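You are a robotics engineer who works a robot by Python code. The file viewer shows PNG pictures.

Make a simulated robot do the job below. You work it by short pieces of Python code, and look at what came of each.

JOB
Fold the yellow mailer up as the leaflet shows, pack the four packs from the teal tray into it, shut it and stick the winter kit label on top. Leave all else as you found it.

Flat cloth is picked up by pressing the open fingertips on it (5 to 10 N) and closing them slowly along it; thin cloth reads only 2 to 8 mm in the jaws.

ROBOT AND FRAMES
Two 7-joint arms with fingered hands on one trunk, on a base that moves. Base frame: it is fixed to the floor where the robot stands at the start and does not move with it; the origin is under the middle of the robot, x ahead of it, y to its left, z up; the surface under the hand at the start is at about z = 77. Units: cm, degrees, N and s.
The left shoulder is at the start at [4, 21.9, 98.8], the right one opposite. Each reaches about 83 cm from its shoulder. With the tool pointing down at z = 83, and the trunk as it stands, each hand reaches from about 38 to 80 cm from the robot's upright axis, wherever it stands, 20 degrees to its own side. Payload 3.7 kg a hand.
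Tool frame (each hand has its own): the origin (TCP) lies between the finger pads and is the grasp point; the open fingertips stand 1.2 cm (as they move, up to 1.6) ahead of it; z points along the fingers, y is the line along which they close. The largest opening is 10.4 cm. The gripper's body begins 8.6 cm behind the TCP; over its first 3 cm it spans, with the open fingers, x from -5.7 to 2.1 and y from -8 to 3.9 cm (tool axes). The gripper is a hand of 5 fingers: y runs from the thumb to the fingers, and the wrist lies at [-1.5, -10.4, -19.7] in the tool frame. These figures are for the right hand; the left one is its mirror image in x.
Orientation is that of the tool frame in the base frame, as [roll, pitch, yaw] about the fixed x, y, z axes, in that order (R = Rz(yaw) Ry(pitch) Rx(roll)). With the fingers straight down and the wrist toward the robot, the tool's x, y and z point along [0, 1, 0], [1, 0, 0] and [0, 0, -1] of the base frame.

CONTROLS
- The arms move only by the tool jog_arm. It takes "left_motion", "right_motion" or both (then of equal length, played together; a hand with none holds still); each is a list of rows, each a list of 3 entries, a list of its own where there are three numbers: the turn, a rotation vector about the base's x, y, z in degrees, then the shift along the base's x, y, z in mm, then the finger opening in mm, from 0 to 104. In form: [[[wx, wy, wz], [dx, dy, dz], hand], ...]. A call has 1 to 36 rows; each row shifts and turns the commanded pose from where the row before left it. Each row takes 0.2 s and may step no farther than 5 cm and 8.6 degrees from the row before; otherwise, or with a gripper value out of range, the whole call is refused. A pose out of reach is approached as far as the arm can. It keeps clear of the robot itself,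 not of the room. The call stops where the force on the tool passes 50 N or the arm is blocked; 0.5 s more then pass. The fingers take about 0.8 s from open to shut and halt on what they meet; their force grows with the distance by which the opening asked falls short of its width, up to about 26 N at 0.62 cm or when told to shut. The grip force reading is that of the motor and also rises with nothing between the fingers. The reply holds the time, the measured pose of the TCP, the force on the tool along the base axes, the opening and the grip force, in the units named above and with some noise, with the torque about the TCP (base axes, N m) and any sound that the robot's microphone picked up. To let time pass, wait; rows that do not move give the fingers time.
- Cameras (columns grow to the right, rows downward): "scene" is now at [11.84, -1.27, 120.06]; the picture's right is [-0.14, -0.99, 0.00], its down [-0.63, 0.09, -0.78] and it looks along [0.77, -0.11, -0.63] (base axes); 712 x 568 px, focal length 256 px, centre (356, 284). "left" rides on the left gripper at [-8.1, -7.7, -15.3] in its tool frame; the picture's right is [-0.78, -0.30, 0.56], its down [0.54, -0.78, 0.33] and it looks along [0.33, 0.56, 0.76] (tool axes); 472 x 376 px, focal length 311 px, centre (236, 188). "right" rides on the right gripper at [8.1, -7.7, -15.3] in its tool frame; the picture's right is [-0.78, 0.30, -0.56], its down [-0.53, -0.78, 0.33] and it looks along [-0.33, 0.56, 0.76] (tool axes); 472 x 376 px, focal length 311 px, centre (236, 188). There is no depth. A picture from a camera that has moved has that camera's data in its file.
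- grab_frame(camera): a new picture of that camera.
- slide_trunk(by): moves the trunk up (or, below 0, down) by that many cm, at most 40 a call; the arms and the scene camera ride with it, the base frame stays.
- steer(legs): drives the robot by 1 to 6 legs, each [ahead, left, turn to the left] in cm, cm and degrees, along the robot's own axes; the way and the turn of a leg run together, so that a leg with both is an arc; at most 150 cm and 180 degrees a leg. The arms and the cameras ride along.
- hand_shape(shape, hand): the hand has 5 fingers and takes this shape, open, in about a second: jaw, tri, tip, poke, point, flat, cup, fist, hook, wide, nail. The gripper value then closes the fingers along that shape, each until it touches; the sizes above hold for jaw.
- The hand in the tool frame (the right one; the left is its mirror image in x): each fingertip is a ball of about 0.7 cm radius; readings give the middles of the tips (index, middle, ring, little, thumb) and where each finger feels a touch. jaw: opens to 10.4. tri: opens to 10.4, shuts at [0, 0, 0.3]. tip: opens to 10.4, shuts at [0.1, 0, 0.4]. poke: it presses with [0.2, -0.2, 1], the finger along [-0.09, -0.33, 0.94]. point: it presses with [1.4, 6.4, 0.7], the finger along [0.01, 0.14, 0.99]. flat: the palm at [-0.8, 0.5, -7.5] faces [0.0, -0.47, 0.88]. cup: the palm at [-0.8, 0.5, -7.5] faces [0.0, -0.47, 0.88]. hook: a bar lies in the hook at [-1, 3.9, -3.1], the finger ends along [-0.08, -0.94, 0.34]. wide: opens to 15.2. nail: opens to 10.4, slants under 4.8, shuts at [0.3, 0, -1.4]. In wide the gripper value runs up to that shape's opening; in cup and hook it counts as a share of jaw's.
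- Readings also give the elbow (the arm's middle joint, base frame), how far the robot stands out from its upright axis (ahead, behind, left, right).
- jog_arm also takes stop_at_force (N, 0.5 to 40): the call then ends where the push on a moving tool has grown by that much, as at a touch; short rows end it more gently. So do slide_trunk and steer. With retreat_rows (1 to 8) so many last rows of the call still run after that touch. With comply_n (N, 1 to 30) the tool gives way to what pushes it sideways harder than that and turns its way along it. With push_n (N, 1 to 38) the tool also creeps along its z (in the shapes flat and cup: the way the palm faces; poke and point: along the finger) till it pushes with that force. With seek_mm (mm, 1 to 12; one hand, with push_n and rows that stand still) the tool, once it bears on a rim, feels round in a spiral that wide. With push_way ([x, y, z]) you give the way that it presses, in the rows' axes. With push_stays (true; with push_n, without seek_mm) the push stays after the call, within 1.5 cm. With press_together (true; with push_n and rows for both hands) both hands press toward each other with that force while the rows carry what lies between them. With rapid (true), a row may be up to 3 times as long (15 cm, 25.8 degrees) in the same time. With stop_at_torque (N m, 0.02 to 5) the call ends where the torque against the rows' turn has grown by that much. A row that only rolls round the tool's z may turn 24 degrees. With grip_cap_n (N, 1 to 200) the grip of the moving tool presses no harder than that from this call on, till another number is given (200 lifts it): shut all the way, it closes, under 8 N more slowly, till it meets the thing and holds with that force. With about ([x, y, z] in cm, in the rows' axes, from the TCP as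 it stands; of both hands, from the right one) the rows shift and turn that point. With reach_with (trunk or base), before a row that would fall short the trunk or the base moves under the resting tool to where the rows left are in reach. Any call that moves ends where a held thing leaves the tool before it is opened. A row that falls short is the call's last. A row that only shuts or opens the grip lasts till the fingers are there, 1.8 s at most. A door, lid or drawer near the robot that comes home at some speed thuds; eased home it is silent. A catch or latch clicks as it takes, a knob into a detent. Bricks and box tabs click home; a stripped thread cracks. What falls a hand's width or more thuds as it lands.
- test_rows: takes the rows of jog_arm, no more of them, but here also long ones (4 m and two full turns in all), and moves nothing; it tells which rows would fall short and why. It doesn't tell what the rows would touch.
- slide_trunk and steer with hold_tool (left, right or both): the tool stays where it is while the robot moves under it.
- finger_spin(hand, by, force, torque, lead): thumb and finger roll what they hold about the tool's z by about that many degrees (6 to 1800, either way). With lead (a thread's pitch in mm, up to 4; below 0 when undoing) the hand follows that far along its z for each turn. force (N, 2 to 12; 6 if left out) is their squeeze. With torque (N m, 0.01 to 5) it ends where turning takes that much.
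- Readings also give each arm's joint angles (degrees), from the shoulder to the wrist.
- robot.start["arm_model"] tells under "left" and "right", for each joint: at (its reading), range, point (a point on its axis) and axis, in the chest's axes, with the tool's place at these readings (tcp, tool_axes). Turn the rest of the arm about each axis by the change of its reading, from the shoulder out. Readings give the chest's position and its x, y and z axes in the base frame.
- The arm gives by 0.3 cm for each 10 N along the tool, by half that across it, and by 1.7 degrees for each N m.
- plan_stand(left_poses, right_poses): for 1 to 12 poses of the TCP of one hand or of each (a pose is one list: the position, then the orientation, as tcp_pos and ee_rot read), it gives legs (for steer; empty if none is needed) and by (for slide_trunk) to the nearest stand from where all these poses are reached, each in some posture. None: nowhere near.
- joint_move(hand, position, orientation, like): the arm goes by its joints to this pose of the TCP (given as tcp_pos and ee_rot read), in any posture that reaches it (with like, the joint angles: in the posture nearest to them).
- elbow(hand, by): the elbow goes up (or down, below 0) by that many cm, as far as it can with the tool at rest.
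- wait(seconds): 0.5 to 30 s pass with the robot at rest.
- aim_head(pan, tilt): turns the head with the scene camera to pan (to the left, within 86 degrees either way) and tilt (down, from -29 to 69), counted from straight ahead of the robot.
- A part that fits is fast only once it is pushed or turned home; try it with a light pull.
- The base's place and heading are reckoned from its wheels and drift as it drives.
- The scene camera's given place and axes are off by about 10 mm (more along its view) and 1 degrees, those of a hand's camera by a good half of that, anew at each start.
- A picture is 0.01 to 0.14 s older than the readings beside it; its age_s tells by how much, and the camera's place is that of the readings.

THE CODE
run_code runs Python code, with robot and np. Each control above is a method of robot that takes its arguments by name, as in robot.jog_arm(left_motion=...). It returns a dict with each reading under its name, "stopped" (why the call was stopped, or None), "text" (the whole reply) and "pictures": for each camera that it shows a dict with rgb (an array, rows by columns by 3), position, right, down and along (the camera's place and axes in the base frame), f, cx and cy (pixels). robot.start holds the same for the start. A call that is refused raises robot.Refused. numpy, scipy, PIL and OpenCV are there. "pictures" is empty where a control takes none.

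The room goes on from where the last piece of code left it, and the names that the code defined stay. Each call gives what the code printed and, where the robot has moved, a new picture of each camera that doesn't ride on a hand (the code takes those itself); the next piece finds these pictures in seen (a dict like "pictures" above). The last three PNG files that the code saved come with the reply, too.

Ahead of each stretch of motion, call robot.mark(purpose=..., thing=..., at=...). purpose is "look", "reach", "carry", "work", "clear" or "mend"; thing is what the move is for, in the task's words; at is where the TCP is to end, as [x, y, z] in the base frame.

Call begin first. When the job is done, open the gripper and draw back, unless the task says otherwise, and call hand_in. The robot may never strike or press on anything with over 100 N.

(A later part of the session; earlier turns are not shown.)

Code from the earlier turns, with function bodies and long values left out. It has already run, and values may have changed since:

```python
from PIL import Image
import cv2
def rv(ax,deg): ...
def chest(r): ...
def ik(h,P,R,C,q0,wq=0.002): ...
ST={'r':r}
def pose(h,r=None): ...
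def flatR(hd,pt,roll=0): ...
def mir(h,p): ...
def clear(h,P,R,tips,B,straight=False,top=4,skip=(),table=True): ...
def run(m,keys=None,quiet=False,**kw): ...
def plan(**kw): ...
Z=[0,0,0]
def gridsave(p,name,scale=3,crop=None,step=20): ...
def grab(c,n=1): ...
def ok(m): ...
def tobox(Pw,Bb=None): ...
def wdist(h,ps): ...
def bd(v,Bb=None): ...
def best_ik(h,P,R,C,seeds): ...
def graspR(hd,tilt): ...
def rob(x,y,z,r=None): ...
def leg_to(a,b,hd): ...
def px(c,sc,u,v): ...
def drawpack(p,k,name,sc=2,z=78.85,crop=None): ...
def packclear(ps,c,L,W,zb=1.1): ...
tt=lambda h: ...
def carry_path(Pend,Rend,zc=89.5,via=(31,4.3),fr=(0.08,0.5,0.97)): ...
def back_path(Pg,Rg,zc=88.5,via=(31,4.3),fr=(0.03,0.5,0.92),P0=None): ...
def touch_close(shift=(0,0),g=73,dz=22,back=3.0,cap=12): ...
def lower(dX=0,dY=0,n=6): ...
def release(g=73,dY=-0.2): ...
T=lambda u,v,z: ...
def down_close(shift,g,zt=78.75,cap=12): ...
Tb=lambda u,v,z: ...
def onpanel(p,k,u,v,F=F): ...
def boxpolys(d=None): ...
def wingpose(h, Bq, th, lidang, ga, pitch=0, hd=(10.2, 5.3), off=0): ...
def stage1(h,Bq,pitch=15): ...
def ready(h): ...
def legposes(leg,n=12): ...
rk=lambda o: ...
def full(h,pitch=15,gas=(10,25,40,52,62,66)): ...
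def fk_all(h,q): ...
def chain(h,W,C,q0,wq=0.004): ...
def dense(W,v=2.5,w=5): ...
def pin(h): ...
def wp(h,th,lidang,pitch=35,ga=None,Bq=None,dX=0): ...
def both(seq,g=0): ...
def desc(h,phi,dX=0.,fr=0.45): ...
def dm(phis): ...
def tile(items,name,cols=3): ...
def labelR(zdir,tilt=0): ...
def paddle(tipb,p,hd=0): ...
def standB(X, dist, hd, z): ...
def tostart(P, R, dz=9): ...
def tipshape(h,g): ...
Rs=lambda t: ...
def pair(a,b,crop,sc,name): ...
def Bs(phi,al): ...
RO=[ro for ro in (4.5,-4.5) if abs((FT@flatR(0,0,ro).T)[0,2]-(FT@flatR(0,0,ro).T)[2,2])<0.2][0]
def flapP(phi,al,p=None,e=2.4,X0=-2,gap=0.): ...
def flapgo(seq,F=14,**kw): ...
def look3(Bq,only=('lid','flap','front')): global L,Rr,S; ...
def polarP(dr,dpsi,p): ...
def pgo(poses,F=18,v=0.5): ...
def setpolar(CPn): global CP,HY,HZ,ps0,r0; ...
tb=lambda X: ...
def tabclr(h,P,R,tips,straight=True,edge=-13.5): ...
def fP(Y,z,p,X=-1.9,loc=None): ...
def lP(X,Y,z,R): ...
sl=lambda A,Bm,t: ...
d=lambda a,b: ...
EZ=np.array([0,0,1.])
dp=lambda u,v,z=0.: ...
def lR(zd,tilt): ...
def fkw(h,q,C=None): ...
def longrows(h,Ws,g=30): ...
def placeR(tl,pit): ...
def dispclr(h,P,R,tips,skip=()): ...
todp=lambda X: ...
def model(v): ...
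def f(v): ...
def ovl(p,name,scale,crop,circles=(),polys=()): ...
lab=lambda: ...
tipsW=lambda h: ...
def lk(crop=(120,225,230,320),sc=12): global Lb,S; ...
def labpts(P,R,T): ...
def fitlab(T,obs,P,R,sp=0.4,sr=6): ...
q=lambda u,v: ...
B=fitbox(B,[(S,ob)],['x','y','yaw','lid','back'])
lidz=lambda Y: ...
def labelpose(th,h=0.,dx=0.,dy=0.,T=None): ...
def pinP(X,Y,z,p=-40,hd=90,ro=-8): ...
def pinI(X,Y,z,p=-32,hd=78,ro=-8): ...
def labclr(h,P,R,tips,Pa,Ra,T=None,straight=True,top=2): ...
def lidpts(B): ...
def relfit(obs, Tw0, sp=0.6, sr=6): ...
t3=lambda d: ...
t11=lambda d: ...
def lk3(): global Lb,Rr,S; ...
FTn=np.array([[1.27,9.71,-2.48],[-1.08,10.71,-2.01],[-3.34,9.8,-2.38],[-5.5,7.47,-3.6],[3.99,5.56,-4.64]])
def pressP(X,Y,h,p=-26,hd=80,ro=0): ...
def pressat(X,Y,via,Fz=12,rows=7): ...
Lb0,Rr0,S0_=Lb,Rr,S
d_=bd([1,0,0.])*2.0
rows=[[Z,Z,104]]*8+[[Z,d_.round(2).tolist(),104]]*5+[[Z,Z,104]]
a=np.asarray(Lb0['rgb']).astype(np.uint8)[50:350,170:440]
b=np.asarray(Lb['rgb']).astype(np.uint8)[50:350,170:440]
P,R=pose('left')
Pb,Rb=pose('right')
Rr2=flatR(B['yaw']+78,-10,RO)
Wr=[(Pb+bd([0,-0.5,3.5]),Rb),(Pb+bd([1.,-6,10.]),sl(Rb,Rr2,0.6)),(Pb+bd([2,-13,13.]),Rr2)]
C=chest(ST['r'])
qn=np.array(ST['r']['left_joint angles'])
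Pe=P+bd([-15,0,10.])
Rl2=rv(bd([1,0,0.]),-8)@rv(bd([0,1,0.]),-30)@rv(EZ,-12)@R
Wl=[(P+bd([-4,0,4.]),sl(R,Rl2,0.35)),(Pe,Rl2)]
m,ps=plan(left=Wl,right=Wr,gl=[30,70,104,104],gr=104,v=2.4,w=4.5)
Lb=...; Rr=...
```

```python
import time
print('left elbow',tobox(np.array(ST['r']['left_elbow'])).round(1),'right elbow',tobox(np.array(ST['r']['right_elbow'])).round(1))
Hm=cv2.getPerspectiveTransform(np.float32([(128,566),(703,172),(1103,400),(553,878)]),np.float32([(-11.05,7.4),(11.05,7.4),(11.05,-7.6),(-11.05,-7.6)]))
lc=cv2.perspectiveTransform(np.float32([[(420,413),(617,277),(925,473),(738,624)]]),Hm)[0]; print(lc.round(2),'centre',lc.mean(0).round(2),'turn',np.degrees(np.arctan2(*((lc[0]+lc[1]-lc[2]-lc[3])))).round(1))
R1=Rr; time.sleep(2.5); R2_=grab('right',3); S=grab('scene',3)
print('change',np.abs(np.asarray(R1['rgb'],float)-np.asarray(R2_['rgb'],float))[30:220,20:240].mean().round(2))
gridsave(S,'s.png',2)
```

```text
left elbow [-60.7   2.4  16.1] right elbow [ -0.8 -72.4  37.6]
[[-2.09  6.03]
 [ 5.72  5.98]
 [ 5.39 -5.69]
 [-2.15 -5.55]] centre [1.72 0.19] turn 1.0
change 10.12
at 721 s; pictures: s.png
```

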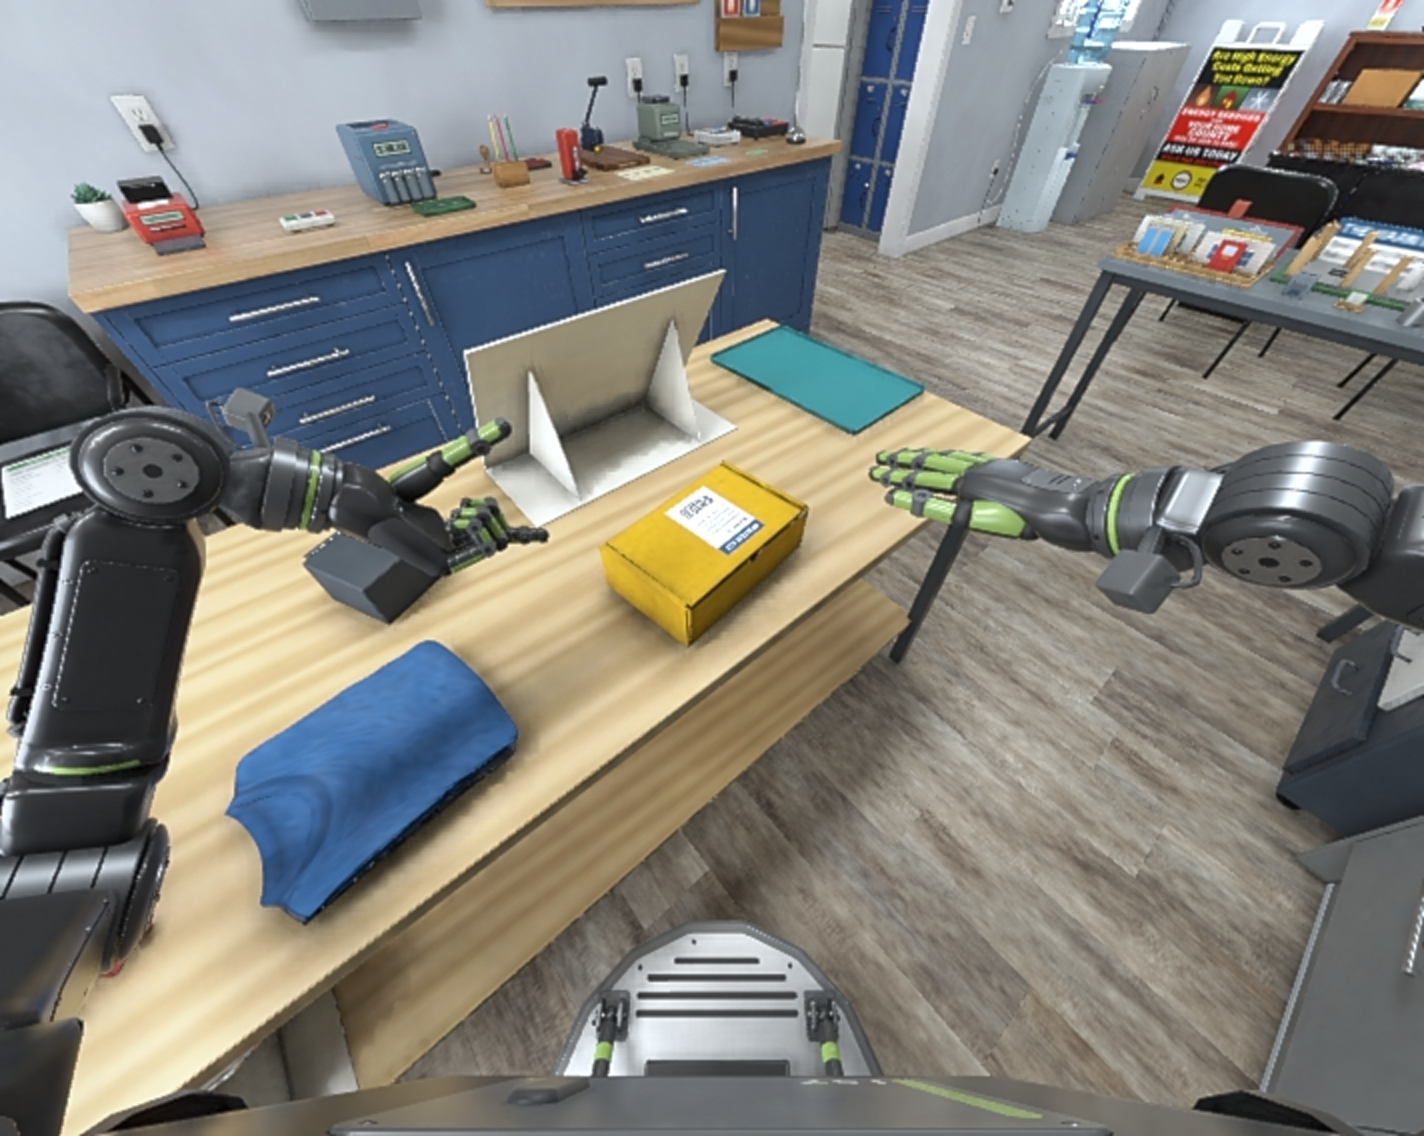

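```python
r=robot.wait(seconds=4); ST['r']=r
R3=grab('right',3); S3_=grab('scene',3)
df=lambda a,b,sl_:np.abs(np.asarray(a['rgb'],float)-np.asarray(b['rgb'],float))[sl_].mean().round(2)
print('right',df(R2_,R3,np.s_[30:220,20:240]),'scene',df(S,S3_,np.s_[225:325,295:410]),'cam moved earlier',np.linalg.norm(R1['position']-R2_['position']).round(2))
a=np.asarray(R2_['rgb']).astype(np.uint8)[30:225,15:250]; b=np.asarray(R3['rgb']).astype(np.uint8)[30:225,15:250]
Image.fromarray(cv2.resize(np.hstack([a,b]),None,fx=3,fy=3,interpolation=cv2.INTER_CUBIC)).save('r.png')
```

```text
right 4.42 scene 0.62 cam moved earlier 0.0
at 725 s; pictures: scene, r.png
```

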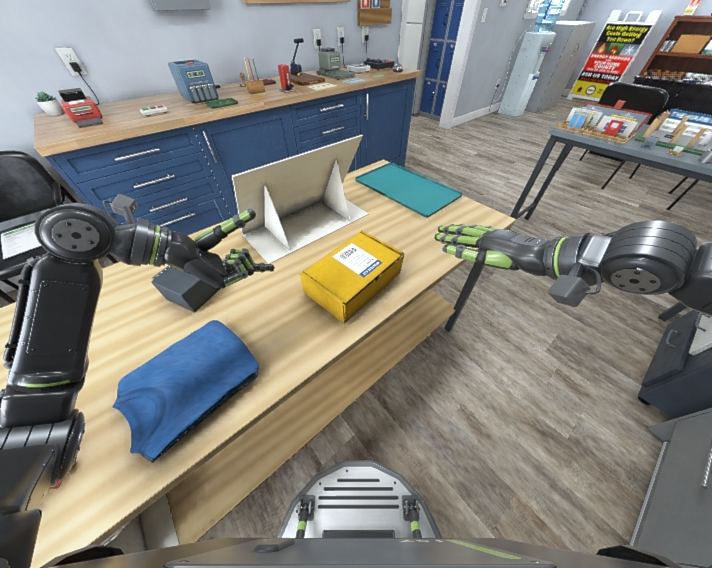

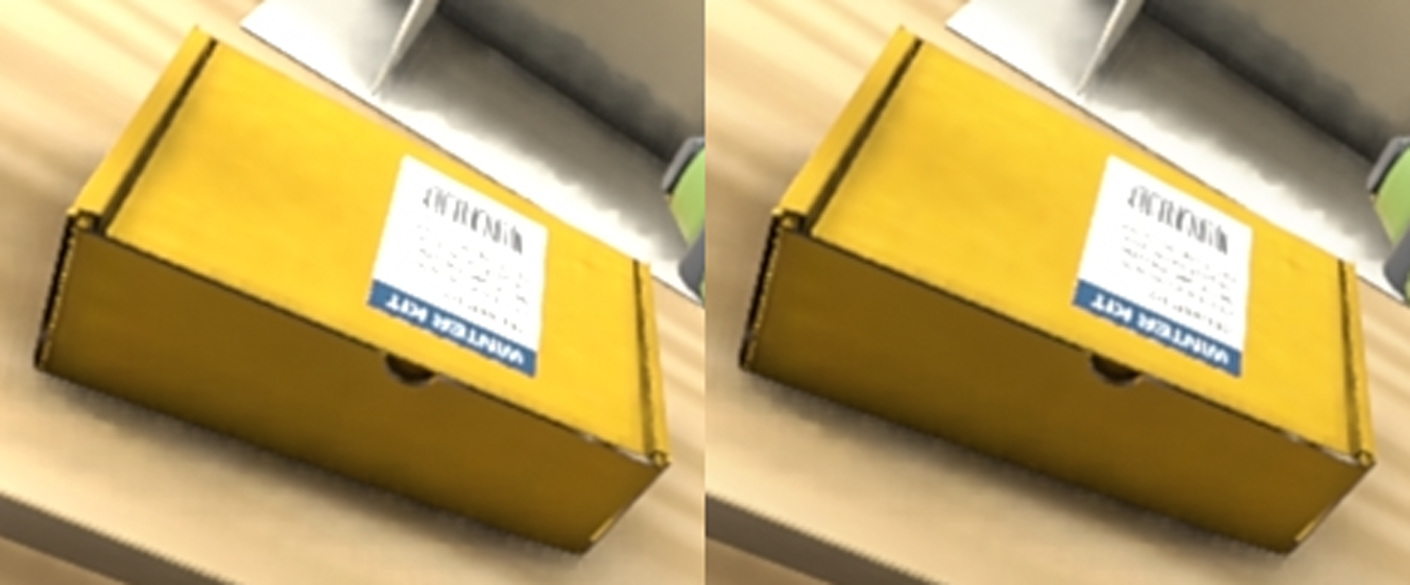

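Request:
hand_in()

```text
Handed in.
```

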